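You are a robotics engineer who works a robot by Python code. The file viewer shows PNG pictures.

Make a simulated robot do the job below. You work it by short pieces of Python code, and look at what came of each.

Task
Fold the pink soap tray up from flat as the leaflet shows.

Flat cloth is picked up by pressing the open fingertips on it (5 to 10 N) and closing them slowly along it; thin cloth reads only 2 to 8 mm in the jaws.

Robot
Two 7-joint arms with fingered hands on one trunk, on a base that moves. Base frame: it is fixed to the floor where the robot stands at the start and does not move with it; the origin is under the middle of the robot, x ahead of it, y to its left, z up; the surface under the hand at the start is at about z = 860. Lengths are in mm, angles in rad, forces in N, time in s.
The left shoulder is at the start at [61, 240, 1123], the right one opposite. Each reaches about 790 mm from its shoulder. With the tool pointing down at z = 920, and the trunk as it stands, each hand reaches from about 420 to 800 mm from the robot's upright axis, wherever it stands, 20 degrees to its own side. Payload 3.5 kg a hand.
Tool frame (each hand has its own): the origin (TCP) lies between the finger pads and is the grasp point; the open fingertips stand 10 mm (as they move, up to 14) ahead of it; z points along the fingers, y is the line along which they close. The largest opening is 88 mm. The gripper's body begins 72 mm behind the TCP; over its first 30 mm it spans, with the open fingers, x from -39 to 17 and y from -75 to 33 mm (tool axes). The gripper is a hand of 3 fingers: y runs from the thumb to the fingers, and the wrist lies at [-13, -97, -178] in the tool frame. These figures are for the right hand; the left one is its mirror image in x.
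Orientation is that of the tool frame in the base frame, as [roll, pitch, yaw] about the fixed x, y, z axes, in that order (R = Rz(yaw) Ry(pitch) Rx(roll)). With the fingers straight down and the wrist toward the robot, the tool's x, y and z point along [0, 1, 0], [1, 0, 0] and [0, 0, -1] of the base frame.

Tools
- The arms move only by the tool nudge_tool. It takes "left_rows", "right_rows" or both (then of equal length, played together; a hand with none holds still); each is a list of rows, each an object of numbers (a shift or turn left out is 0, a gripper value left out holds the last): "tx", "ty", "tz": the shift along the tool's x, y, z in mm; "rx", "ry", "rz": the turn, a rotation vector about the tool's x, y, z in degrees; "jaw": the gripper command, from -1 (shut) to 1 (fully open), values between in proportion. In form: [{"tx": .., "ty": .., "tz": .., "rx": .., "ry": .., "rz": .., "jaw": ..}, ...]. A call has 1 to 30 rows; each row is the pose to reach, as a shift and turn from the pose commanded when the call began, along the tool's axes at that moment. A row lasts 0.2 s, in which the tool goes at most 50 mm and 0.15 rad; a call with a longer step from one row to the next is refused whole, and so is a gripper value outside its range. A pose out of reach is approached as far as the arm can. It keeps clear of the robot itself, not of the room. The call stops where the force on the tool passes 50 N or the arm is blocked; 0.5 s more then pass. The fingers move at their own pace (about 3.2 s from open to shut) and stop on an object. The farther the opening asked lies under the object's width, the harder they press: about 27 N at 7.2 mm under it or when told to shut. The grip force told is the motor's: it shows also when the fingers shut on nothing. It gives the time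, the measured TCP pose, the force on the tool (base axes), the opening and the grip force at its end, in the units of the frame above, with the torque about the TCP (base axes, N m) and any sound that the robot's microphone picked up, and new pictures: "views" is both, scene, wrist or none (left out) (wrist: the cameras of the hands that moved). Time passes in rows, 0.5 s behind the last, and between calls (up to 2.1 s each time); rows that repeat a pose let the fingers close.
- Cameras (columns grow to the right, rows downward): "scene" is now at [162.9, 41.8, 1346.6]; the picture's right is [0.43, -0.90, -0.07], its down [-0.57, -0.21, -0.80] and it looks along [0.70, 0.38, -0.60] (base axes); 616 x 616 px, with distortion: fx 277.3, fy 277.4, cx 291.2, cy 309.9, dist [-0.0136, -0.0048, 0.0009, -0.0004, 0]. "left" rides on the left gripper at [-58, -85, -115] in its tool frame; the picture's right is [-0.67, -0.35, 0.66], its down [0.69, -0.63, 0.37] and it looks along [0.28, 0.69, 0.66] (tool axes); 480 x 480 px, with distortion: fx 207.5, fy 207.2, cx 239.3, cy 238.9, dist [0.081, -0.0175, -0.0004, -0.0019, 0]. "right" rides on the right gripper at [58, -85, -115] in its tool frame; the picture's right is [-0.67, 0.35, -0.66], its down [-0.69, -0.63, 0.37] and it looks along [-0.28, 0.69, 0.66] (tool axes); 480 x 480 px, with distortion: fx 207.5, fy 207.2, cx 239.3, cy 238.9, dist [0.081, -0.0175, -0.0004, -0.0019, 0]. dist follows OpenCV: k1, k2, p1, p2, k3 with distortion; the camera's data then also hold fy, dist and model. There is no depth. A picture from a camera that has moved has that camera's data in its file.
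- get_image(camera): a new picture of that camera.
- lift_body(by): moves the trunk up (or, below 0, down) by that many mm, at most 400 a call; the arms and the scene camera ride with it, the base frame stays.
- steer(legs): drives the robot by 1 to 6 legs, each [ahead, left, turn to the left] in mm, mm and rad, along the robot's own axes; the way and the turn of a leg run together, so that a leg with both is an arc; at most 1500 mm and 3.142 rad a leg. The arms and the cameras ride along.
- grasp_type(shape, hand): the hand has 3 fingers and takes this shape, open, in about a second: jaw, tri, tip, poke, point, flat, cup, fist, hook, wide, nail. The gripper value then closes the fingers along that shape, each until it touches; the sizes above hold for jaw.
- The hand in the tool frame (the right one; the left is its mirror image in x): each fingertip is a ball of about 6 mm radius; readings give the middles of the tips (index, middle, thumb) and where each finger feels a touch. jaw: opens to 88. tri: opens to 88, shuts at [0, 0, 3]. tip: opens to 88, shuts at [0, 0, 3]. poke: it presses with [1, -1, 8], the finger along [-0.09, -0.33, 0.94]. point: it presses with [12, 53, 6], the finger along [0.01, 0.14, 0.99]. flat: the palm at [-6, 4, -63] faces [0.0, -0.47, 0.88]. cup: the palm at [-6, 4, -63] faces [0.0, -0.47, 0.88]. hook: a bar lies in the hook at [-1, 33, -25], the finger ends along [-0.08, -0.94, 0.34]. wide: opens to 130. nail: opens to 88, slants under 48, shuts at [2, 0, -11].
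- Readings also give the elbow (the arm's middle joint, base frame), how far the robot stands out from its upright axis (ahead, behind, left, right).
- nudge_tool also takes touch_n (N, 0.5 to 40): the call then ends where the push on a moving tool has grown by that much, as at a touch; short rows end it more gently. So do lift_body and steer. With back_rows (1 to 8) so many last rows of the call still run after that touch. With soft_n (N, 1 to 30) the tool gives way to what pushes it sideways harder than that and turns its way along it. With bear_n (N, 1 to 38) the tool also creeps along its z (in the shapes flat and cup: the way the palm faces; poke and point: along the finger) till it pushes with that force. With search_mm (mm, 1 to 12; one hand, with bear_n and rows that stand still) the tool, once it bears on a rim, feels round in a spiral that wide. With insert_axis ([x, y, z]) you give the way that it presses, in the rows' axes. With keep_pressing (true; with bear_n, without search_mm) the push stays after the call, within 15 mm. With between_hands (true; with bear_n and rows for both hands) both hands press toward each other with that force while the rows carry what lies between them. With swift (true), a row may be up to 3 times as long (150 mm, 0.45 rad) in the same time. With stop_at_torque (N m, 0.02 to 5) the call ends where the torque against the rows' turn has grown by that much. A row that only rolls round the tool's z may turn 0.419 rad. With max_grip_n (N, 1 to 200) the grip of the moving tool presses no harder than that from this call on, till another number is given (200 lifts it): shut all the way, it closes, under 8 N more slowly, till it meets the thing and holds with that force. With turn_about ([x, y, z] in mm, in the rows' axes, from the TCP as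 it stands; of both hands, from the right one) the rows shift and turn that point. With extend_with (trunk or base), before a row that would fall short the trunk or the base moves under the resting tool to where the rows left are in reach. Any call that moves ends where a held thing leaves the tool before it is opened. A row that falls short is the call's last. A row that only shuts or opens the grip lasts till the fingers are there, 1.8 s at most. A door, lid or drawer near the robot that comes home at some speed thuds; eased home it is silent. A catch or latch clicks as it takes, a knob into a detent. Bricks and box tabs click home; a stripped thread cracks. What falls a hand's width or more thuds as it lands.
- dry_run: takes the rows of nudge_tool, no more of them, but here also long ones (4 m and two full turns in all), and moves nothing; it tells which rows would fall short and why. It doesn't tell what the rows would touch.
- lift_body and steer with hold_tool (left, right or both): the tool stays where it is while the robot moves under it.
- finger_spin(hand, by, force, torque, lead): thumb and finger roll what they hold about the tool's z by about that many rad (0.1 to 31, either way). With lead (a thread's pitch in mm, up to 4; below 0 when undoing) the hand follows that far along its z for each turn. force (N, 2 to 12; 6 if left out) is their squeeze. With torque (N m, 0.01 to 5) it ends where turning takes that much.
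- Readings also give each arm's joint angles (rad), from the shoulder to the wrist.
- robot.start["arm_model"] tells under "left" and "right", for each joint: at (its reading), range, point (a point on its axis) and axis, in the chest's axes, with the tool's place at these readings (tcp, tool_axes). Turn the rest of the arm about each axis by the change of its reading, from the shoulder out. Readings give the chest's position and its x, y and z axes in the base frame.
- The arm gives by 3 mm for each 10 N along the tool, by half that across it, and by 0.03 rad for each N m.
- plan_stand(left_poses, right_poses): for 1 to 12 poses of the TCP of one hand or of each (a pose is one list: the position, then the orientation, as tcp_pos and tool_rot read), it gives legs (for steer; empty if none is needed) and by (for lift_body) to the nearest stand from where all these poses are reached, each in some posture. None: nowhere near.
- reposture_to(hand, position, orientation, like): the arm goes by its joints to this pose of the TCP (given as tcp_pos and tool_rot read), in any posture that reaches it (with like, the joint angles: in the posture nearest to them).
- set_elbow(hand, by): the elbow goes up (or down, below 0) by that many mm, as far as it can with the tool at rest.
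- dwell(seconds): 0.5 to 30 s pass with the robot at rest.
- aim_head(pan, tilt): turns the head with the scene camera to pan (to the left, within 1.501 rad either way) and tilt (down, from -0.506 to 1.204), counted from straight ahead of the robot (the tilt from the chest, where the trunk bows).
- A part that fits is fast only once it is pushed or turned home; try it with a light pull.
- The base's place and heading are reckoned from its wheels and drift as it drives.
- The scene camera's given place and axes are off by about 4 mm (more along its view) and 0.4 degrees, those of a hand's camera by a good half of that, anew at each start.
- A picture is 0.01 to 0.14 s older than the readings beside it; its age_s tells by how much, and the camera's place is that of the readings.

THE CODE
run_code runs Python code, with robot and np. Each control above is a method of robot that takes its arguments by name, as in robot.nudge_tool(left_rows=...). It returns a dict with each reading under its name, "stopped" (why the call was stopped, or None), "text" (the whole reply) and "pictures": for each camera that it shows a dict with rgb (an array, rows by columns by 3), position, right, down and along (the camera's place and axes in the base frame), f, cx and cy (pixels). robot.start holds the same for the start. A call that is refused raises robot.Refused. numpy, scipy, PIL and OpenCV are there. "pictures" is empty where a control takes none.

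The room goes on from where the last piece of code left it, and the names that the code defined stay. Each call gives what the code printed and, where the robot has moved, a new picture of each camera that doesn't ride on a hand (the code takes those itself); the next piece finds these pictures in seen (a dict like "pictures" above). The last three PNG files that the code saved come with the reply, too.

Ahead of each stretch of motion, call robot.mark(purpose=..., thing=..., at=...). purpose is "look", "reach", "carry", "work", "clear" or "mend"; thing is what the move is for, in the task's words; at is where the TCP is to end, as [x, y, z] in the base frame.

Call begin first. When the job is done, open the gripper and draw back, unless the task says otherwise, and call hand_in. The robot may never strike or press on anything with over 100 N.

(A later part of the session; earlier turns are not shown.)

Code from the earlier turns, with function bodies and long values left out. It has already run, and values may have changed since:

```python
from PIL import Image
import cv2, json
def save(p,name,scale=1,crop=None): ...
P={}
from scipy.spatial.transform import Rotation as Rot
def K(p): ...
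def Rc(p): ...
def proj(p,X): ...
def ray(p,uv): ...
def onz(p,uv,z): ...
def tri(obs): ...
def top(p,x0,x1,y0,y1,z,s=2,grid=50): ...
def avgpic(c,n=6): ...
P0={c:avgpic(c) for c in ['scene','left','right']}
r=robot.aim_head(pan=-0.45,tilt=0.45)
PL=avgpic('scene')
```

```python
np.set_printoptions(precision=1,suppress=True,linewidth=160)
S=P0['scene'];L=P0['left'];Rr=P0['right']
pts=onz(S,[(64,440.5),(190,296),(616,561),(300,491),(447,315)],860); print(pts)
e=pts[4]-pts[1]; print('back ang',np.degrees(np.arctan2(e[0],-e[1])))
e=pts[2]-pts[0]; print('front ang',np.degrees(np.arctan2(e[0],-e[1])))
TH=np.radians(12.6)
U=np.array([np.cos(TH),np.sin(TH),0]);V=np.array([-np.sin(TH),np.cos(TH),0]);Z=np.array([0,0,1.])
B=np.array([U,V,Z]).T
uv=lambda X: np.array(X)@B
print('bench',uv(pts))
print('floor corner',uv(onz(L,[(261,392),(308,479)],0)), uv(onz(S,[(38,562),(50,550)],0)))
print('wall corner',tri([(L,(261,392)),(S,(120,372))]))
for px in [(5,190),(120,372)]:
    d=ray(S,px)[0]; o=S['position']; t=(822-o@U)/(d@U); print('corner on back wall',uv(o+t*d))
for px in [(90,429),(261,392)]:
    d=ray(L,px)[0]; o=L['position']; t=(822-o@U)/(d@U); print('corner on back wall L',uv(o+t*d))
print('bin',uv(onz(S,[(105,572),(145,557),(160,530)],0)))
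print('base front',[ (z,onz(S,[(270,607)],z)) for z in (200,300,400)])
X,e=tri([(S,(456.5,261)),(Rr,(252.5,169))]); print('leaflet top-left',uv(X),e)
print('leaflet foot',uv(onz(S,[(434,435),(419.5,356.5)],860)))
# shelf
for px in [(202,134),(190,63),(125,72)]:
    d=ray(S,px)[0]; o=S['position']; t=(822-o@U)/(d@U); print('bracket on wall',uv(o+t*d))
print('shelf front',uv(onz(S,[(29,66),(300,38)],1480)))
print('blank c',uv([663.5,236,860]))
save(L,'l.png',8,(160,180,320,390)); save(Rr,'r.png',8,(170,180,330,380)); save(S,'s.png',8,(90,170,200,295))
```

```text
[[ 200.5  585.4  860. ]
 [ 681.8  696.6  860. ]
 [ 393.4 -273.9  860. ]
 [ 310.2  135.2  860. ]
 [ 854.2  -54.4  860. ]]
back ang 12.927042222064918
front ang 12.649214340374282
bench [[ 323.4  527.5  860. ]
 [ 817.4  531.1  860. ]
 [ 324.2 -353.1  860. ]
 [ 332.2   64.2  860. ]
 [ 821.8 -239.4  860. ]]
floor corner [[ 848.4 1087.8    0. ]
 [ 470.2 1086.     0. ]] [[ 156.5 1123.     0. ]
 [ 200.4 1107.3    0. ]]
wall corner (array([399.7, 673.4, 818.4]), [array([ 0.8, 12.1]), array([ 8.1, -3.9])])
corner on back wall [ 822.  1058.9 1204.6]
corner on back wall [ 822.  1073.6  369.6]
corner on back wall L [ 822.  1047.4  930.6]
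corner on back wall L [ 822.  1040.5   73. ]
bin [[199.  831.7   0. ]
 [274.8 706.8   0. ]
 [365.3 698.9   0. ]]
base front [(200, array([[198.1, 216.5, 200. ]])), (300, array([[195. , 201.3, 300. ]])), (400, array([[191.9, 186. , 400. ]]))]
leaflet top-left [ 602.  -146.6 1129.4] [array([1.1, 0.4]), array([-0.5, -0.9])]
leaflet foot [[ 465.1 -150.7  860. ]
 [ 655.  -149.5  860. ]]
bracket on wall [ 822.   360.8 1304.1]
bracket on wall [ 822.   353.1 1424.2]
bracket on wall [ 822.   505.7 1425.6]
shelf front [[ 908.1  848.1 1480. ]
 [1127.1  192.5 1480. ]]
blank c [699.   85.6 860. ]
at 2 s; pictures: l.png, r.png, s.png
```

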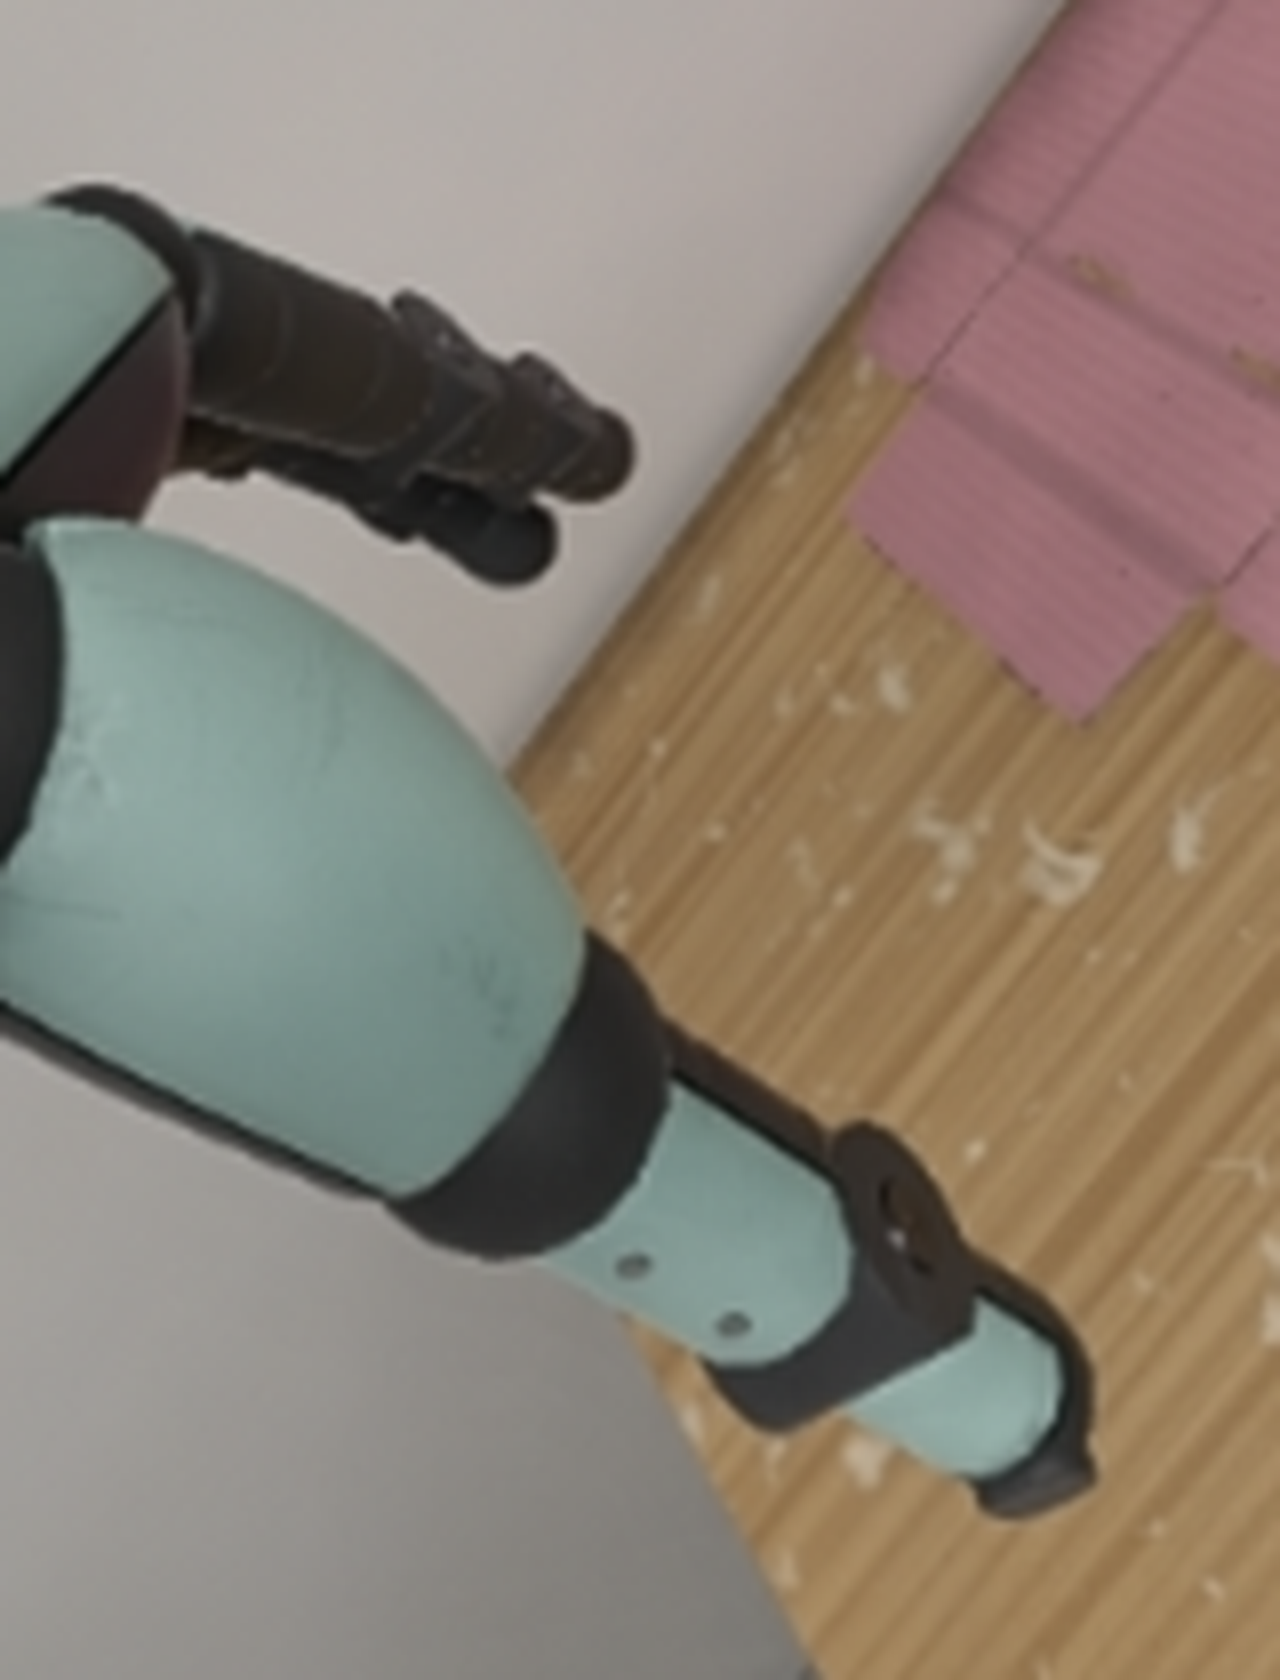

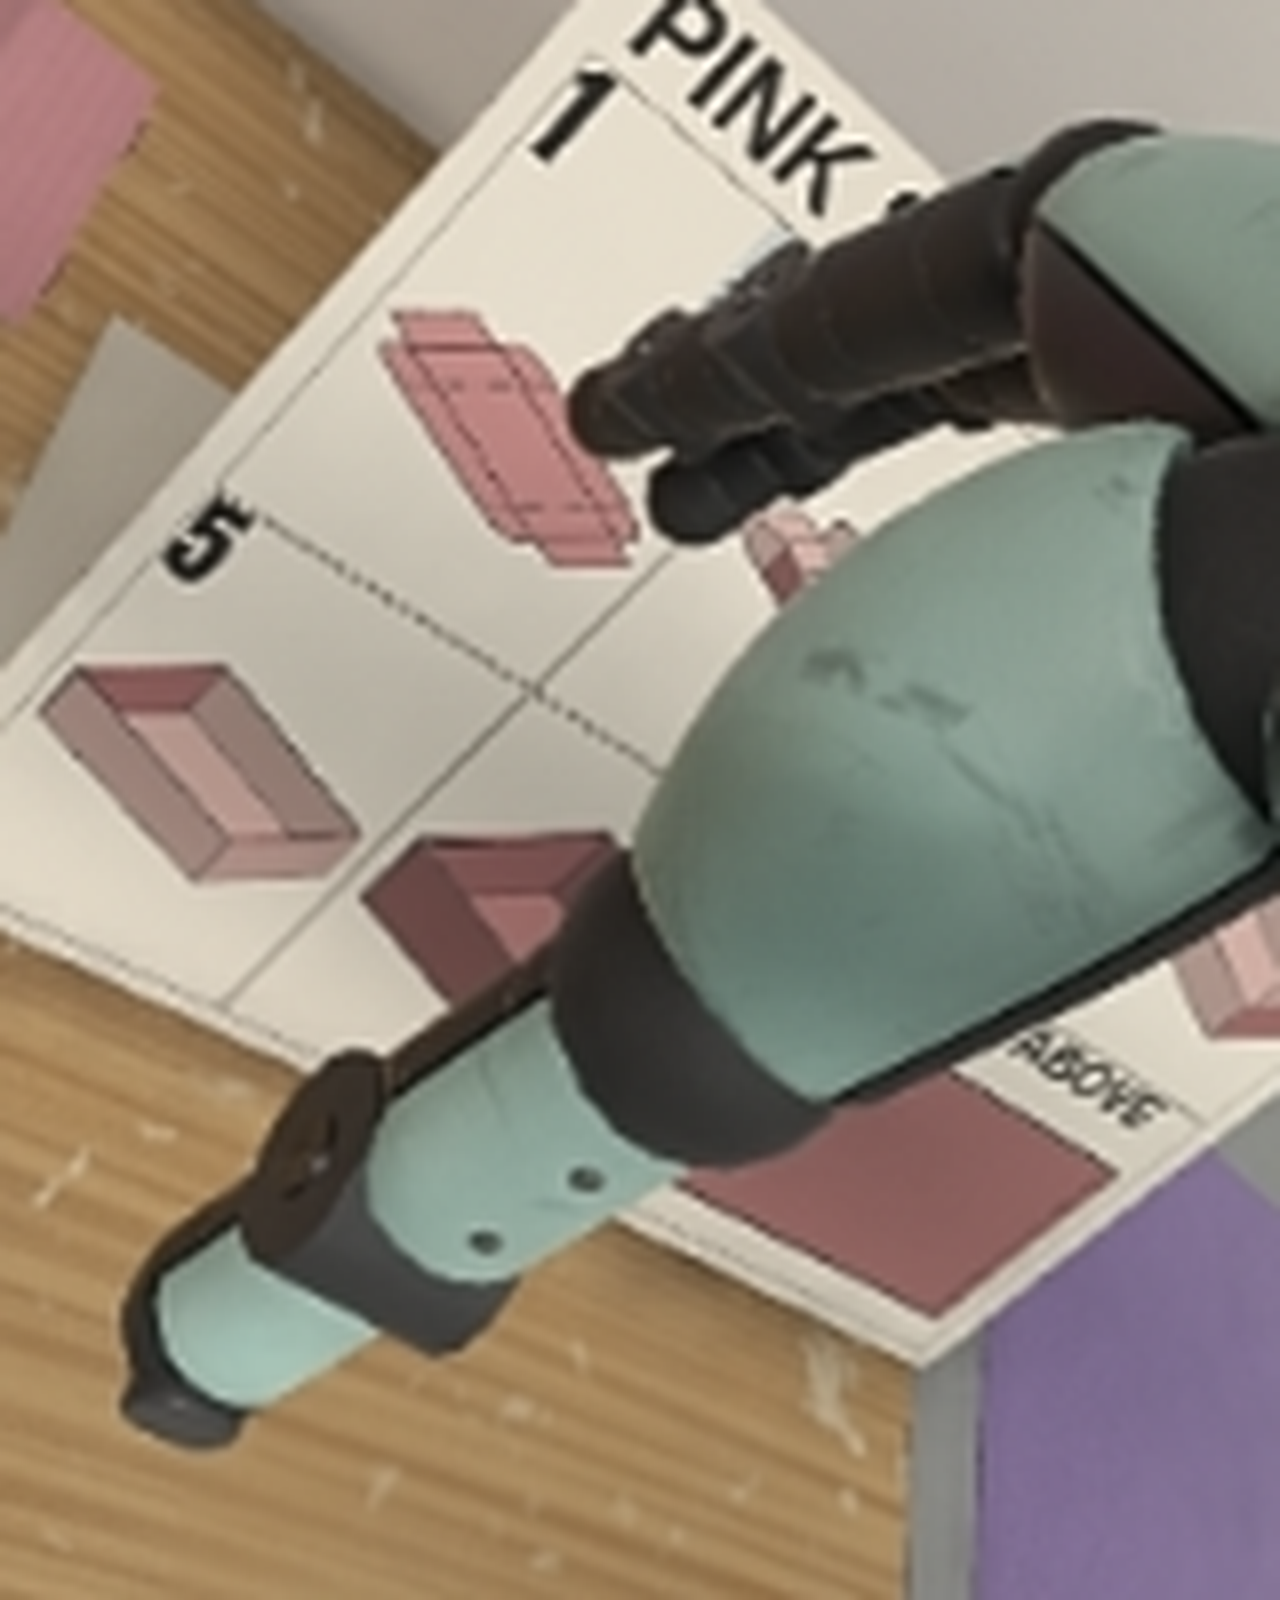

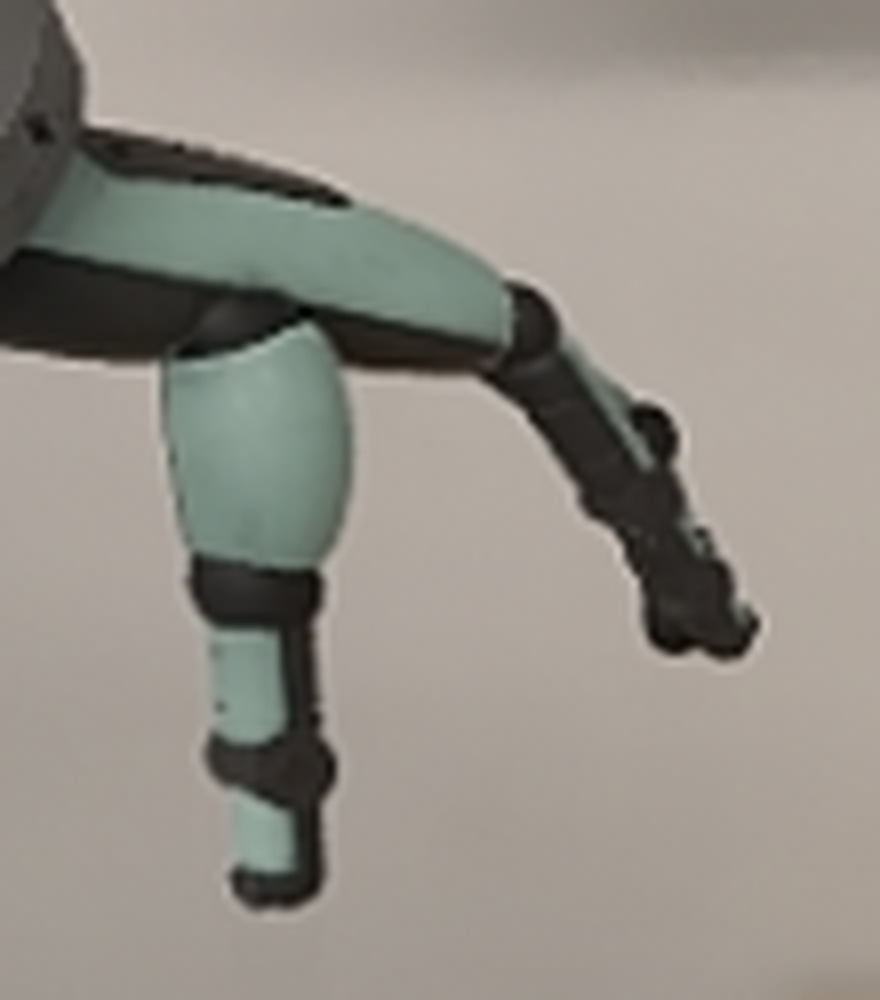

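```python
save(S,'s.png',7,(0,450,180,616))
AM=robot.start['arm_model']
def fk(hand,q,st):
    m=AM[hand]; pts=[np.array(p,float) for p in m['point']]; ax=[np.array(a,float)/np.linalg.norm(a) for a in m['axis']]
    Rm=np.eye(3); t=np.zeros(3); J=[]; A=[]
    for i in range(7):
        p=Rm@pts[i]+t; a=Rm@ax[i]; J.append(p); A.append(a)
        Ri=Rot.from_rotvec(a*(q[i]-m['at'][i])).as_matrix()
        Rm=Ri@Rm; t=Ri@(t-p)+p
    C=np.array(st['chest axes']).T; c=np.array(st['chest position'])
    return C@(Rm@np.array(m['tcp'])+t)+c, C@Rm@np.array(m['tool_axes']).T, np.array(J)@C.T+c, np.array(A)@C.T
ST=r
for h in ['left','right']:
    p,R,J,A=fk(h,ST[h+'_joint angles'],ST); print(p,ST[h+'_tcp_pos']); print(J); print((J-p)@R); print(np.round(A@R*100))
for z in (0,300,600,900,1100): print(z,uv(onz(S,[(20,565),(45,585),(0,540)],z)))
print('shelf',uv(onz(S,[(29,66),(300,38)],1428)))
```

```text
[ 399.  389. 1174.] [403.5, 390.4, 1172.9]
[[  57.8  172.3 1122.2]
 [  60.   239.7 1121.9]
 [  64.   328.2 1139.4]
 [  95.2  530.3 1198.3]
 [ 168.   505.5 1255.6]
 [ 301.4  401.5 1351.4]
 [ 334.7  401.6 1307.7]]
[[-215.6 -342.2   50.5]
 [-148.2 -339.7   50.8]
 [ -59.7 -335.4   33.3]
 [ 142.3 -303.2  -25.6]
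 [ 117.2 -230.2  -82.6]
 [  12.7  -96.8 -177.8]
 [  12.7  -63.8 -133.9]]
[[-96.  -5.  29.]
 [ -4. 100.   6.]
 [-98.  -5.  19.]
 [ 12.  64.  76.]
 [ 54. -69.  49.]
 [-34. -94.   8.]
 [ -0. -60. -80.]]
[ 399.   -41.8 1180.5] [403.5, -39.7, 1178.7]
[[  57.8 -173.7 1122.1]
 [  76.8 -231.  1152.1]
 [ 134.9 -271.7 1208. ]
 [ 280.3 -340.8 1347.1]
 [ 301.6 -248.9 1364.2]
 [ 302.3  -54.5 1358.5]
 [ 335.3  -54.5 1314.5]]
[[-131.2 -341.4   58.8]
 [-188.5 -322.5   28.8]
 [-229.4 -264.5  -27.2]
 [-298.9 -119.4 -166.3]
 [-207.   -97.9 -183.5]
 [ -12.6  -96.8 -177.9]
 [ -12.6  -63.8 -133.9]]
[[-96.   5. -29.]
 [-21.  60.  77.]
 [-45.  64. -62.]
 [  2. -69. -73.]
 [100.   1.   3.]
 [ 48. -28.  83.]
 [  0.  60.  80.]]
0 [[ 129.2 1188.9    0. ]
 [ 108.1 1033.8    0. ]
 [ 171.1 1356.8    0. ]]
300 [[ 137.9  925.2  300. ]
 [ 121.5  804.7  300. ]
 [ 170.4 1055.7  300. ]]
600 [[146.5 661.5 600. ]
 [134.9 575.5 600. ]
 [169.8 754.6 600. ]]
900 [[155.2 397.8 900. ]
 [148.2 346.4 900. ]
 [169.1 453.5 900. ]]
1100 [[ 161.   222.  1100. ]
 [ 157.1  193.6 1100. ]
 [ 168.6  252.8 1100. ]]
shelf [[ 619.6  519.5 1428. ]
 [ 753.3  119.5 1428. ]]
at 2 s; pictures: s.png
```

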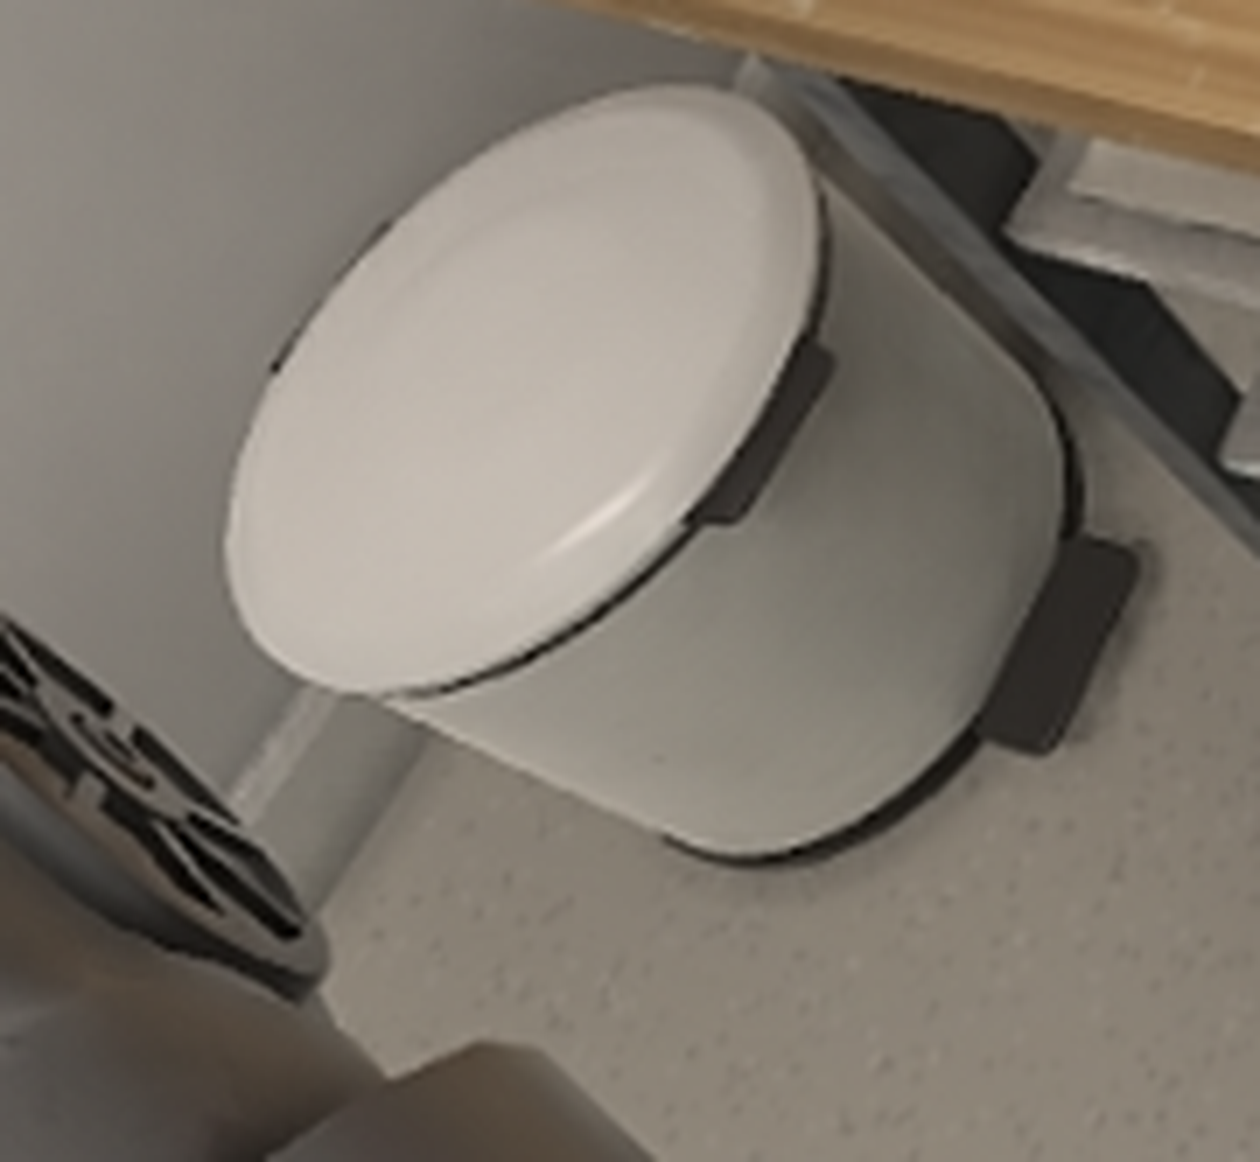

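```python
from scipy.optimize import least_squares
def Rtool(yaw,tilt=0,roll=0,th=0.0):
    """yaw: direction of tool y from 'ahead' (deg, left +); tilt: + = tool z leans toward tool y (thumb low); roll about tool y"""
    R0=np.array([[0,1,0],[1,0,0],[0,0,-1.]]).T
    return Rot.from_euler('z',th+np.radians(yaw)).as_matrix()@R0@Rot.from_euler('y',roll,degrees=True).as_matrix()@Rot.from_euler('x',-tilt,degrees=True).as_matrix()
def ik(hand,p,R,st,q0,w=0.02):
    rg=np.array(AM[hand]['range'])
    def f(q):
        pp,RR,J,A=fk(hand,q,st)
        return np.r_[(pp-p)/100,Rot.from_matrix(RR@R.T).as_rotvec(),w*(q-q0)]
    s=least_squares(f,np.clip(q0,rg[:,0]+.06,rg[:,1]-.06),bounds=(rg[:,0]+.05,rg[:,1]-.05))
    return s.x,np.linalg.norm(s.fun[:3])*100,np.degrees(np.linalg.norm(s.fun[3:6]))
def pose(st,h): return np.array(st[h+'_tcp_pos'],float),Rot.from_euler('xyz',st[h+'_tool_rot']).as_matrix()
def follow(h,st,targets,q=None):
    q=np.array(st[h+'_joint angles']) if q is None else q
    p0,R0,_,_=fk(h,q,st)
    for name,p,R in targets:
        dv=Rot.from_matrix(R@R0.T).as_rotvec()
        for s in np.linspace(0,1,12)[1:]:
            q,e,er=ik(h,p0+(np.array(p)-p0)*s,Rot.from_rotvec(dv*s).as_matrix()@R0,st,q)
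        p0,R0=np.array(p,float),R
        J=fk(h,q,st)[2]
        print(h,name,np.round(q,2).tolist(),round(e,1),round(er,1),'elbow',J[3],'wrist',J[5])
    return q
print(Rtool(0,20))
X0=530
follow('right',ST,[('drag0',[660,-175,870],Rtool(0)),('drag1',[X0-30,0,870],Rtool(0)),('near',[X0-100,-60,870],Rtool(0,15)),('near2',[X0-20,-60,900],Rtool(0,30)),('far',[X0+100,-60,870],Rtool(0,-15)),('far2',[X0+10,-60,900],Rtool(0,-25)),('ear',[X0,-150,900],Rtool(0,0)),('end',[X0,-190,870],Rtool(90,15)),('roll',[X0,-90,930],Rtool(90,0)),('hold',[X0,-40,870],Rtool(90,0))])
follow('left',ST,[('hold',[X0,90,870],Rtool(-90)),('ear',[X0,150,900],Rtool(0,0)),('end',[X0,200,870],Rtool(-90,15)),('roll',[X0,100,930],Rtool(-90,0))])
```

```text
[[ 0.   0.9  0.3]
 [ 1.   0.   0. ]
 [ 0.   0.3 -0.9]]
right drag0 [1.58, 0.86, -1.57, 1.36, -2.35, 1.01, -2.29] 0.0 0.0 elbow [ 354.2 -364.1 1136.2] wrist [ 563.1 -187.6 1047.8]
right drag1 [1.73, 0.6, -1.65, 1.84, -2.72, 1.53, -1.77] 0.0 0.0 elbow [ 379.7 -278.8 1153.5] wrist [ 403.1  -12.6 1047.8]
right near [2.5, 0.07, -2.52, 2.26, -2.81, 1.16, -0.34] 0.5 1.3 elbow [ 293.4  -85.  1304.6] wrist [ 291.   -67.7 1017.8]
right near2 [2.42, 0.14, -2.52, 2.07, -2.81, 1.35, -0.6] 2.5 6.0 elbow [ 314.4 -109.1 1294.1] wrist [ 341.4  -51.2 1014. ]
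right far [1.99, 0.44, -2.2, 1.08, -1.38, 0.85, -2.43] 0.0 0.0 elbow [ 376.4 -218.3 1204.5] wrist [ 582.4  -72.7 1066.8]
right far2 [2.14, 0.57, -2.2, 1.45, -1.34, 0.93, -2.35] 0.0 0.0 elbow [ 359.6 -243.7 1260.8] wrist [ 527.4  -72.6 1102.1]
right ear [2.26, 0.82, -2.4, 1.99, -2.44, 0.75, -1.31] 0.0 0.0 elbow [ 328.5 -313.8 1298.6] wrist [ 433.2 -162.6 1077.8]
right end [1.77, 1.06, -2.14, 1.39, -2.78, -1.0, -1.7] 0.0 0.0 elbow [ 324.7 -406.9 1187.4] wrist [ 542.5 -329.6 1016.7]
right roll [2.18, 0.77, -2.39, 1.51, -2.81, -0.78, -1.43] 0.0 0.0 elbow [ 342.7 -303.5 1278.2] wrist [ 542.6 -186.9 1107.8]
right hold [2.05, 0.61, -2.33, 1.42, -2.81, -0.65, -1.48] 0.0 0.0 elbow [ 367.1 -266.7 1234.7] wrist [ 542.6 -136.9 1047.8]
left hold [-1.1, 2.52, 0.96, 1.98, 2.81, -0.08, -1.48] 92.3 25.9 elbow [ 247.9  430.4 1242.5] wrist [ 406.4  258.5 1075.6]
left ear [-1.1, 2.52, 0.84, 2.01, 2.81, 0.42, -0.61] 36.6 29.9 elbow [ 247.1  432.8 1239.7] wrist [ 391.3  278.1 1045.2]
left end [-1.1, 2.52, 0.78, 1.76, 0.27, 0.42, 0.78] 43.1 21.9 elbow [ 246.6  433.9 1238.5] wrist [ 439.8  333.3 1051.2]
left roll [-1.1, 2.52, 1.06, 1.9, -0.49, 0.24, 1.72] 55.2 24.8 elbow [ 248.2  428.8 1244.7] wrist [ 429.3  254.4 1105.7]
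at 2 s; pictures: none, as the robot has not moved
```

```python
def ik2(hand,p,R,st,q0,q3=-1.3):
    rg=np.array(AM[hand]['range'])
    def f(q):
        pp,RR,J,A=fk(hand,q,st)
        return np.r_[(pp-p)/100,Rot.from_matrix(RR@R.T).as_rotvec(),0.05*(q[2]-q3),0.002*(q-q0)]
    s=least_squares(f,np.clip(q0,rg[:,0]+.06,rg[:,1]-.06),bounds=(rg[:,0]+.05,rg[:,1]-.05))
    return s.x,np.linalg.norm(s.fun[:3])*100,np.degrees(np.linalg.norm(s.fun[3:6]))
X0=540
T=[('drag0',[660,-175,870],Rtool(0)),('drag1',[X0-30,0,870],Rtool(0)),('near',[X0-100,-60,870],Rtool(0,15)),('near2',[X0-20,-60,900],Rtool(0,30)),('far',[X0+100,-60,870],Rtool(0,-15)),('far2',[X0+10,-60,900],Rtool(0,-25)),('ear',[X0,-150,900],Rtool(0,0)),('ear45',[X0,-150,900],Rtool(45,0)),('end',[X0,-190,870],Rtool(90,15)),('roll',[X0,-90,930],Rtool(90,0)),('hold',[X0,-40,870],Rtool(90,0))]
for q3 in (-1.0,-1.5):
  for n,p,R in T:
    q,e,er=ik2('right',np.array(p,float),R,ST,np.array([1.4,.8,-1.3,1.6,0.3,-1,1.]),q3); J=fk('right',q,ST)[2]
    print(n,np.round(q,2).tolist(),round(e,1),round(er,1),'elbow',J[3],'wrist',J[5])
```

```text
drag0 [1.25, 0.77, -1.0, 1.35, 1.18, -1.34, 1.26] 0.0 0.0 elbow [ 339.6 -368.3 1053.6] wrist [ 563.  -187.7 1047.8]
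drag1 [1.18, 0.45, -1.0, 1.79, 1.16, -2.04, 1.99] 0.0 0.0 elbow [ 343.5 -286.4  994.6] wrist [ 413.1  -12.7 1047.8]
near [0.85, 0.56, -1.0, 2.26, 0.83, -2.25, 2.1] 0.0 0.0 elbow [ 278.7 -346.2  931.2] wrist [ 300.4  -72.7 1016.7]
near2 [0.92, 0.59, -1.0, 2.1, 0.45, -1.91, 1.91] 0.0 0.0 elbow [ 292.7 -349.1  948.7] wrist [ 347.2  -72.7 1005.5]
far [1.43, 0.43, -1.0, 1.01, 1.43, -1.61, 1.3] 0.0 0.0 elbow [ 373.  -258.3 1063.6] wrist [ 592.4  -72.7 1066.8]
far2 [1.4, 0.58, -1.0, 1.4, 1.77, -1.95, 1.65] 0.0 0.0 elbow [ 367.9 -302.8 1071.1] wrist [ 537.3  -72.7 1102.1]
ear [1.19, 0.95, -1.0, 1.95, 1.27, -1.68, 1.73] 0.0 0.0 elbow [ 311.4 -417.7 1063.7] wrist [ 443.1 -162.7 1077.8]
ear45 [1.18, 1.08, -1.0, 1.82, 1.58, -1.1, 0.51] 0.0 0.0 elbow [ 292.6 -444.9 1082.1] wrist [ 480.4 -227.5 1077.8]
end [1.12, 1.03, -1.0, 1.33, -1.24, 1.29, 1.42] 0.0 0.0 elbow [ 291.1 -440.2 1060.6] wrist [ 552.7 -329.7 1016.6]
roll [1.35, 0.85, -1.0, 1.46, 2.24, -1.4, -0.4] 0.0 0.0 elbow [ 341.3 -380.7 1087.8] wrist [ 552.6 -186.9 1107.8]
hold [1.27, 0.67, -1.0, 1.37, 2.06, -1.32, -0.41] 0.0 0.0 elbow [ 349.5 -340.2 1045.5] wrist [ 552.6 -136.9 1047.8]
drag0 [1.54, 0.86, -1.5, 1.36, 1.32, -1.05, 1.37] 0.0 0.0 elbow [ 352.5 -367.  1125.8] wrist [ 563.  -187.7 1047.8]
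drag1 [1.6, 0.6, -1.5, 1.8, 1.3, -1.64, 2.19] 0.0 0.0 elbow [ 377.5 -289.3 1117.3] wrist [ 413.1  -12.7 1047.8]
near [1.37, 0.74, -1.5, 2.28, 1.04, -2.1, 2.57] 0.0 0.0 elbow [ 351.7 -350.8 1067.9] wrist [ 300.4  -72.7 1016.7]
near2 [1.39, 0.75, -1.5, 2.11, 0.71, -1.95, 2.44] 0.0 0.0 elbow [ 352.3 -352.  1072.9] wrist [ 347.2  -72.7 1005.5]
far [1.65, 0.51, -1.5, 1.01, 1.73, -1.31, 1.3] 0.0 0.0 elbow [ 381.8 -259.6 1124.5] wrist [ 592.4  -72.7 1066.8]
far2 [1.7, 0.68, -1.5, 1.4, 1.93, -1.51, 1.55] 0.0 0.0 elbow [ 374.8 -303.5 1156.1] wrist [ 537.3  -72.7 1102.1]
ear [1.57, 1.06, -1.5, 1.96, 1.26, -1.36, 1.85] 0.0 0.0 elbow [ 324.7 -412.9 1155. ] wrist [ 443.1 -162.7 1077.8]
ear45 [1.54, 1.17, -1.5, 1.83, 1.6, -0.76, 0.5] 0.0 0.0 elbow [ 303.2 -438.9 1158.4] wrist [ 480.4 -227.5 1077.8]
end [1.4, 1.11, -1.5, 1.34, -0.78, 1.11, 1.26] 0.0 0.0 elbow [ 306.3 -436.  1119.4] wrist [ 552.7 -329.7 1016.6]
roll [1.64, 0.94, -1.5, 1.46, 2.51, -1.08, -0.66] 0.0 0.0 elbow [ 345.7 -378.7 1162.8] wrist [ 552.6 -186.9 1107.8]
hold [1.56, 0.77, -1.5, 1.37, 2.37, -0.97, -0.65] 0.0 0.0 elbow [ 363.8 -340.2 1122.8] wrist [ 552.6 -136.9 1047.8]
at 2 s; pictures: none, as the robot has not moved
```

```python
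def brief(r,hands=('left','right')):
    global ST; ST=r
    print('t',r['t'],'stopped:',r['stopped'])
    for h in hands:
        print(h,r[h+'_tcp_pos'],r[h+'_tool_rot'],'F',r[h+'_force'],'T',r[h+'_torque'],'w',r[h+'_grip_width'],'gf',r[h+'_grasp_force'],'tips',r[h+'_fingertips'],'q',r[h+'_joint angles'])
    known=set(robot.start.keys())
    for k in r:
        if k not in known: print('  ',k,':',r[k])
tgt=-20*U+260*V
robot.mark(purpose='reach',thing='pink soap tray',at=(tgt+403*U-40*V+1178*Z).round().tolist())
r=robot.steer(legs=[[-48,257,TH]]); brief(r); print(r['robot x, y, heading'])
robot.mark(purpose='look',thing='pink soap tray',at=r['right_tcp_pos'])
r=robot.aim_head(pan=0.0,tilt=0.72); brief(r); print(r['chest position'],r['chest axes'])
```

```text
t 3.9 stopped: None
left [224.5, 727.5, 1170.6] [-3.142, 0.005, 1.803] F [1.0, -0.7, 0.1] T [-0.01, 0.01, 0.01] w 87.7 gf 0.0 tips [[-5.2, 49.4, 1.9], [9.0, 50.3, 3.7], [-0.3, -50.1, 1.3]] q [0.112, 1.768, 0.742, 1.981, 2.299, -1.878, 1.166]
right [322.3, 307.6, 1179.2] [-3.14, 0.003, 1.802] F [-0.6, -0.4, 0.5] T [-0.03, 0.01, 0.01] w 87.8 gf 0.0 tips [[4.9, 49.1, 2.4], [-9.0, 49.4, 3.4], [0.5, -50.7, 1.1]] q [2.372, 0.995, -1.365, 2.054, -2.059, 1.876, -2.154]
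[-79.3, 255.3, 0.233]
t 5.2 stopped: None
left [225.9, 725.5, 1171.9] [-3.142, 0.003, 1.803] F [-0.2, -0.1, -0.1] T [-0.03, 0.02, 0.01] w 87.7 gf 0.1 tips [[-5.2, 49.4, 1.9], [9.0, 50.3, 3.7], [-0.3, -50.1, 1.3]] q [0.112, 1.77, 0.74, 1.981, 2.299, -1.876, 1.166]
right [323.5, 305.6, 1179.3] [-3.139, 0.001, 1.802] F [0.1, 0.4, 0.2] T [0.0, -0.01, 0.0] w 87.8 gf 0.1 tips [[4.9, 49.1, 2.4], [-9.0, 49.4, 3.4], [0.5, -50.7, 1.1]] q [2.372, 0.997, -1.365, 2.056, -2.059, 1.874, -2.155]
[-56.5, 258.1, 1126.4] [[0.9601, 0.2256, -0.1653], [-0.2289, 0.9734, -0.0013], [0.1606, 0.0391, 0.9862]]
at 5 s; pictures: scene
```

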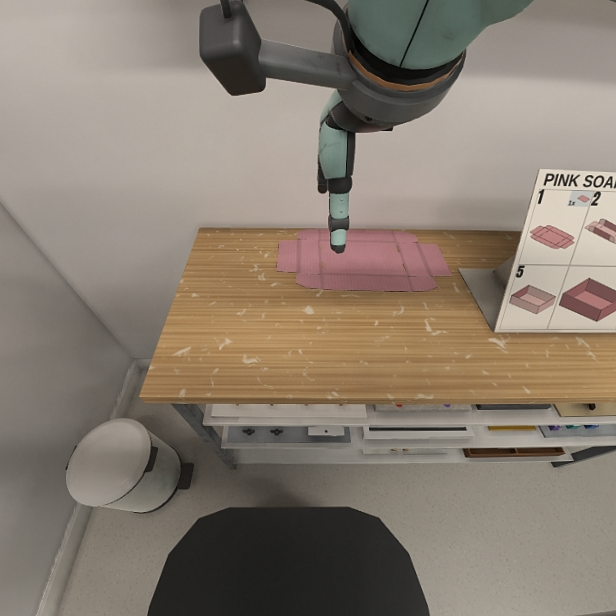

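```python
def Wp(p):
    q=dict(p)
    for k in ('position','right','down','along'): q[k]=np.array(p[k],float)@B
    return q
def pic(c,n=4): return Wp(avgpic(c,n))
def Wst(st):
    s=dict(st); s['chest position']=np.array(st['chest position'])@B; s['chest axes']=np.array(st['chest axes'])@B; return s
def wpose(h,st=None):
    p,R=pose(ST if st is None else st,h); return p@B, B.T@R
def tobase(p): return (B@np.array(p,float)).round(1).tolist()
def rpy(R): return Rot.from_matrix(B@R).as_euler('xyz').tolist()
def mark(purpose,thing,p): robot.mark(purpose=purpose,thing=thing,at=tobase(p))
S=pic('scene');Rr=pic('right')
Image.fromarray(top(S,300,850,-200,560,860,1.8)).save('s.png')
sw=Wst(ST); print(sw['chest position'],S['position'])
def simjoint(h,q1):
    q0=np.array(ST[h+'_joint angles'])
    for s in np.linspace(0,1,11):
        p,R,J,A=fk(h,q0+(q1-q0)*s,sw); print(round(s,1),p,'z',(R[:,2]*100).round(),'cam',p+R@np.array([58 if h=='right' else -58,-85,-115]),'el',J[3],'wr',J[5])
qR,e,er=ik2('right',np.array([560,110,1010.]),Rtool(0),sw,np.array([1.4,.8,-1.3,1.6,1.3,-1,1.5]),-1.4); print(qR,e,er); simjoint('right',qR)
qL,e,er=ik2('left',np.array([540,450,1000.]),Rtool(-90),sw,np.array([1.4,.8,-1.3,1.6,2.3,-1,-.5]),-1.3); print(qL,e,er); simjoint('left',qL)
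```

```text
[   1.2  264.2 1126.4] [ 140.7  266.4 1326.7]
[ 1.8  1.1 -1.4  1.8  1.6 -1.4  1.6] 0.0001311156170647209 0.00017379531576891988
0.0 [ 379.5  225.9 1179.5] z [  -0.   -0. -100.] cam [ 293.9  282.8 1294.6] el [ 264.1  -74.4 1346.1] wr [ 283.   212.1 1357.5]
0.1 [ 351.7  273.3 1162.2] z [-27.  36. -89.] cam [ 311.9  291.9 1310.2] el [ 272.7  -80.6 1332.9] wr [ 305.7  204.5 1347.5]
0.2 [ 328.8  320.7 1175.7] z [-43.  70. -57.] cam [ 345.9  288.9 1325.7] el [ 280.3  -87.  1319.3] wr [ 327.8  195.9 1335.7]
0.3 [ 330.8  357.2 1214.3] z [-35.  93. -12.] cam [ 392.6  271.1 1326.4] el [ 286.9  -93.5 1305.4] wr [ 349.2  186.5 1322.3]
0.4 [ 368.2  373.  1258. ] z [-0. 97. 25.] cam [ 437.6  242.6 1302.7] el [ 292.5 -100.2 1291.2] wr [ 369.5  176.2 1307.3]
0.5 [ 434.9  362.4 1282.6] z [47. 81. 36.] cam [ 464.7  212.9 1259. ] el [ 297.  -106.9 1276.9] wr [ 388.8  165.  1290.7]
0.6 [ 510.8  327.2 1272. ] z [84. 52. 15.] cam [ 468.6  191.6 1211.5] el [ 300.5 -113.8 1262.4] wr [ 406.7  153.  1272.6]
0.7 [ 572.4  274.9 1225.1] z [ 94.  23. -25.] cam [ 459.   182.6 1175.8] el [ 302.9 -120.7 1247.9] wr [ 423.3  140.2 1253.2]
0.8 [ 602.7  215.9 1153.9] z [ 75.   3. -66.] cam [ 452.3  181.4 1155.8] el [ 304.3 -127.6 1233.4] wr [ 438.2  126.6 1232.5]
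0.9 [ 596.5  159.1 1076.6] z [ 39.  -4. -92.] cam [ 458.5  178.9 1142.9] el [ 304.7 -134.5 1219. ] wr [ 451.6  112.3 1210.7]
1.0 [ 560.  110. 1010.] z [   0.    0. -100.] cam [ 475.  168. 1125.] el [ 304.  -141.5 1204.7] wr [ 463.    97.3 1187.8]
[ 1.6  1.1 -1.3  1.3  2.7 -1.5 -0.7] 0.00015971128623826035 0.0003204647185633797
0.0 [ 375.2  656.5 1171.9] z [   0.   -0. -100.] cam [ 290.7  597.6 1286.8] el [  69.5  794.6 1197.1] wr [ 277.8  668.3 1349.5]
0.1 [ 387.   661.4 1148.3] z [  -5.   -6. -100.] cam [ 301.7  621.1 1270.4] el [  80.1  798.3 1175.8] wr [ 301.1  696.6 1328.6]
0.2 [ 402.3  657.3 1123.9] z [ -9. -12. -99.] cam [ 316.2  637.7 1250.5] el [  96.4  799.  1156.1] wr [ 328.5  715.9 1303.6]
0.3 [ 420.3  644.5 1100.2] z [-12. -16. -98.] cam [ 334.2  646.2 1228.3] el [ 117.7  796.3 1139.5] wr [ 359.7  724.3 1276.6]
0.4 [ 439.9  623.6 1078.2] z [-15. -18. -97.] cam [ 355.3  646.  1205.3] el [ 143.   789.8 1127.2] wr [ 393.4  721.1 1250. ]
0.5 [ 459.6  596.3 1058.5] z [-16. -19. -97.] cam [ 378.2  637.4 1183. ] el [ 170.9  779.5 1120. ] wr [ 427.9  706.6 1225.7]
0.6 [ 478.3  564.6 1041.3] z [-17. -18. -97.] cam [ 401.6  621.7 1162.4] el [ 200.   765.5 1118.7] wr [ 461.   682.5 1205.5]
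0.7 [ 495.2  531.2 1026.7] z [-16. -16. -97.] cam [ 424.1  600.9 1144.6] el [ 228.7  748.  1123.6] wr [ 491.   651.3 1190.2]
0.8 [ 510.5  499.1 1014.7] z [-13. -12. -98.] cam [ 445.   577.6 1130.3] el [ 255.5  727.4 1134.6] wr [ 516.4  616.2 1180.2]
0.9 [ 524.9  471.1 1005.4] z [  -7.   -7. -100.] cam [ 464.1  554.7 1120. ] el [ 278.9  704.2 1151.3] wr [ 536.9  580.3 1176. ]
1.0 [ 540.  450. 1000.] z [   0.   -0. -100.] cam [ 482.  535. 1115.] el [ 297.7  679.1 1173.2] wr [ 552.7  546.9 1177.8]
at 5 s; pictures: s.png
```

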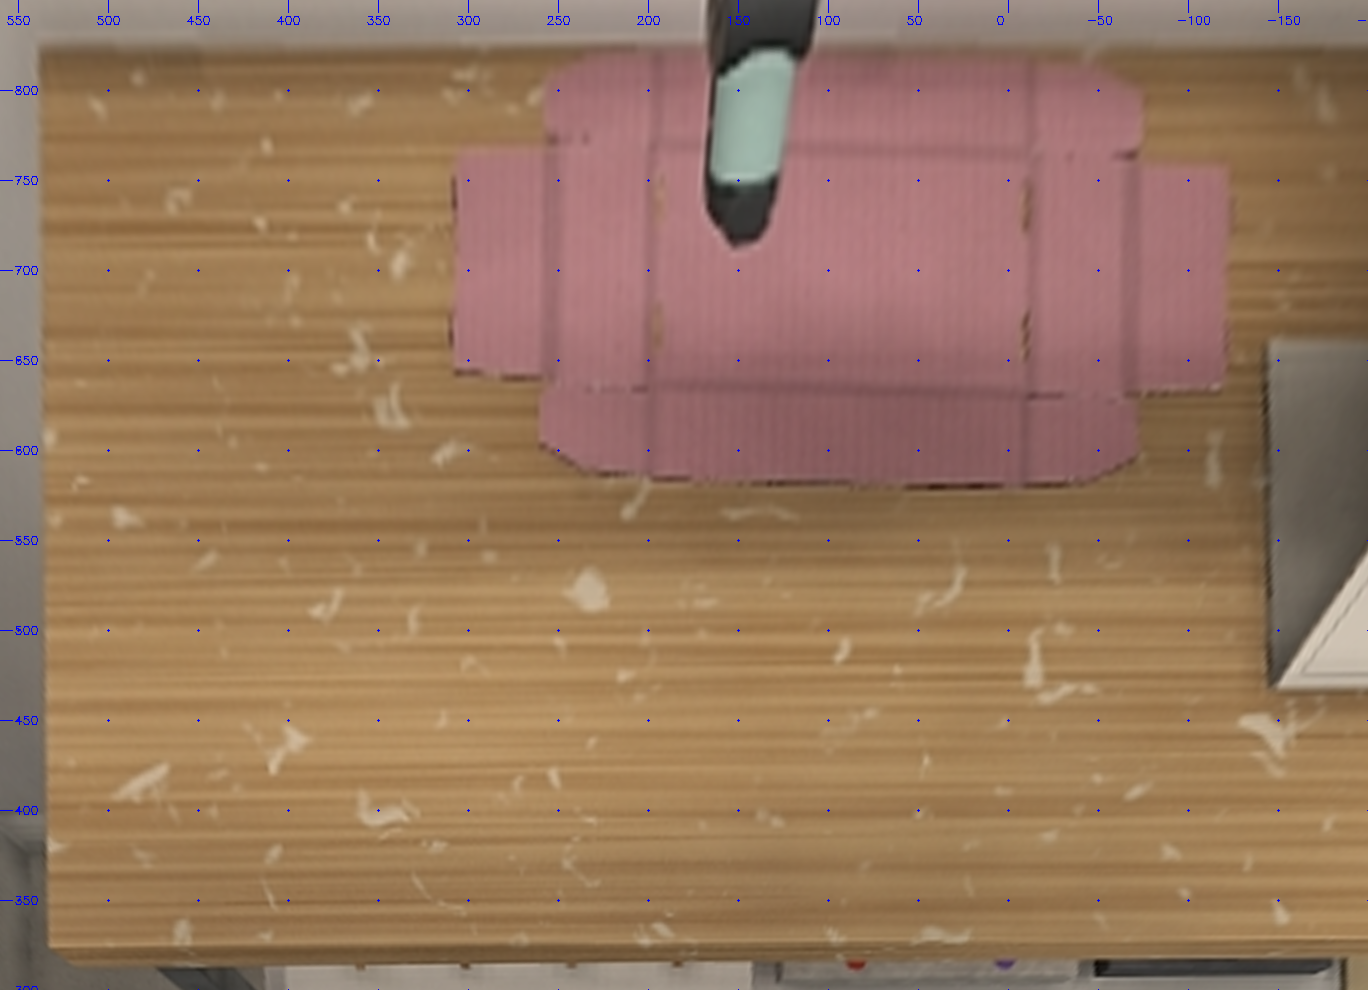

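```python
pR=np.array([645,93,935.])
qR,e,er=ik2('right',pR,Rtool(0),sw,np.array([1.4,.8,-1.3,1.6,1.3,-1,1.5]),-1.4); print(qR,e,er)
mark('reach','pink soap tray',pR)
try:
    r=robot.reposture_to(hand='right',position=tobase(pR),orientation=rpy(Rtool(0)),like=qR.tolist()); brief(r); print(r['chest position'])
except robot.Refused as ex: print(ex)
```

```text
[ 1.6  0.9 -1.4  1.4  1.4 -1.2  1.3] 7.651110957170133e-05 0.00017568496510982724
t 9.5 stopped: None
left [226.1, 725.2, 1172.1] [3.141, 0.002, 1.804] F [0.0, 0.5, 0.3] T [0.01, 0.03, 0.04] w 87.7 gf 0.0 tips [[-5.2, 49.4, 1.9], [9.0, 50.3, 3.7], [-0.3, -50.1, 1.3]] q [0.112, 1.768, 0.747, 1.981, 2.302, -1.883, 1.169]
right [608.9, 232.6, 935.7] [3.141, -0.003, 1.785] F [0.4, -0.7, 0.6] T [-0.04, 0.0, 0.01] w 87.9 gf 0.1 tips [[4.9, 49.1, 2.4], [-9.0, 49.4, 3.4], [0.5, -50.7, 1.1]] q [1.597, 0.925, -1.391, 1.412, 1.44, -1.216, 1.356]
[-55.0, 258.2, 1127.8]
at 9 s; pictures: scene
```

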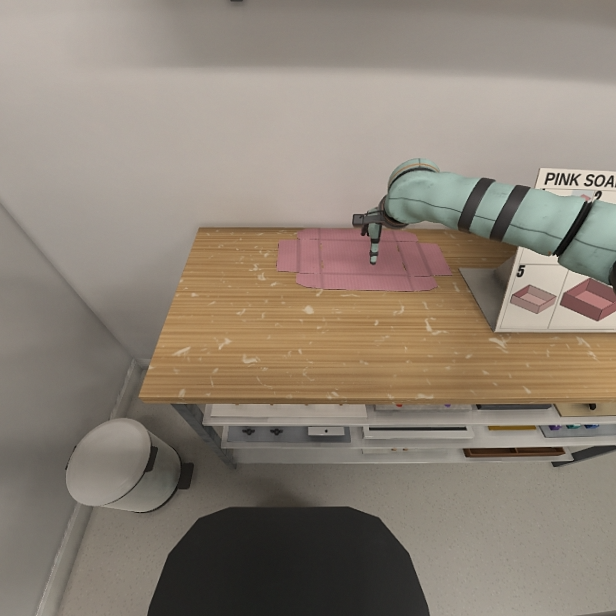

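```python
from scipy.interpolate import PchipInterpolator
CMD={h:wpose(h) for h in ('left','right')}
JAW={'left':1.0,'right':1.0}
def sync(h): CMD[h]=wpose(h)
def curve(h,wps,v,w,start=None):
    p0,R0=CMD[h] if start is None else start
    Ps=[p0];Vs=[np.zeros(3)];Js=[JAW[h]];ts=[0];Rl=R0
    for wp in wps:
        p=np.array(wp[0],float); R=wp[1] if len(wp)>1 and wp[1] is not None else Rl; j=wp[2] if len(wp)>2 and wp[2] is not None else Js[-1]
        vv=wp[3] if len(wp)>3 else v
        d=max(np.linalg.norm(p-Ps[-1])/vv,np.linalg.norm(Rot.from_matrix(Rl.T@R).as_rotvec())/w,abs(j-Js[-1])*1.6,1e-3)
        Ps.append(p);Vs.append(Rot.from_matrix(R0.T@R).as_rotvec());Js.append(j);ts.append(ts[-1]+d);Rl=R
    f=PchipInterpolator(ts,np.c_[Ps,Vs,Js])
    def g(t):
        x=f(min(t,ts[-1])); return x[:3],R0@Rot.from_rotvec(x[3:6]).as_matrix(),float(np.clip(x[6],-1,1))
    return g,ts[-1]
def torows(h,poses):
    p0,R0=CMD[h]; rows=[]
    for p,R,j in poses:
        t=R0.T@(p-p0); rv=np.degrees(Rot.from_matrix(R0.T@R).as_rotvec())
        row=dict(tx=float(t[0]),ty=float(t[1]),tz=float(t[2]),rx=float(rv[0]),ry=float(rv[1]),rz=float(rv[2]))
        if j is not None and (abs(j-JAW[h])>1e-6 or any('jaw' in x for x in rows)): row['jaw']=float(j)
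        rows.append(row)
    return rows
def plan(v=150,w=0.55,**hw):
    cs={h:curve(h,wps,v,w) for h,wps in hw.items() if wps}
    n=max(1,int(np.ceil(max(T for g,T in cs.values())/0.2-1e-6)))
    while True:
        out={h:[g(T*(i+1)/n) for i in range(n)] for h,(g,T) in cs.items()}
        ok=True
        for h,ps in out.items():
            seq=[CMD[h]]+[(a,b) for a,b,c in ps]
            for (a,A),(b,Bm) in zip(seq,seq[1:]):
                if np.linalg.norm(a-b)>48 or np.linalg.norm(Rot.from_matrix(A.T@Bm).as_rotvec())>0.145: ok=False
        if ok: return out
        n+=1
def rep(r,hands=('left','right')):
    global ST; ST=r
    print('t',r['t'],'stopped:',r['stopped'])
    for h in hands:
        p,R=wpose(h); e=np.degrees(Rot.from_matrix(R@CMD[h][1].T).as_rotvec())
        print(' ',h,'p',p,'dev',p-CMD[h][0],e,'F',np.array(r[h+'_force'])@B,'T',np.round(np.array(r[h+'_torque'])@B,2).tolist(),'w',r[h+'_grip_width'],'gf',r[h+'_grasp_force'])
        print('      tips',r[h+'_fingertips'],'W',(p+np.array(r[h+'_fingertips'])@R.T).round(1).tolist(),'q',np.round(r[h+'_joint angles'],2).tolist())
    for k in r:
        if k not in robot.start: print('  ',k,':',r[k])
def play(out,quiet=False,**kw):
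    global ST
    n=len(next(iter(out.values()))); i=0
    while i<n:
        seg={h:ps[i:i+30] for h,ps in out.items()}
        r=robot.nudge_tool(**{h+'_rows':torows(h,ps) for h,ps in seg.items()},**kw); ST=r
        for h,ps in seg.items():
            CMD[h]=(ps[-1][0],ps[-1][1]); JAW[h]=ps[-1][2]
        i+=30
        if r['stopped'] or i>=n:
            if not quiet: rep(r,tuple(out))
        if r['stopped'] or 'bear_n' in kw:
            for h in seg: sync(h)
        if r['stopped']: break
    return r
def move(left=None,right=None,v=150,w=0.55,**kw): return play(plan(v,w,left=left,right=right),**kw)
def dry(left=None,right=None,v=150,w=0.55):
    out=plan(v,w,left=left,right=right); n=len(next(iter(out.values())))
    idx=np.unique(np.linspace(0,n-1,min(n,30)).round().astype(int))
    r=robot.dry_run(**{h+'_rows':torows(h,[ps[i] for i in idx]) for h,ps in out.items()}); print(n,'rows:',r['text'])
Rr=pic('right'); save(Rr,'r.png',2.5)
Image.fromarray(top(Rr,560,840,-150,330,860,3)).save('s.png')
dry(right=[([690,93,880],Rtool(-1.5)),([690,93,870],),([550,270,870],Rtool(0))])
```

```text
12 rows: every row is in reach
right fingertips at the last pose, as now bent (base frame): [[524.0, 397.0, 867.0], [528.0, 384.0, 866.0], [429.0, 370.0, 868.0]]
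at 9 s; pictures: scene, r.png, s.png
```

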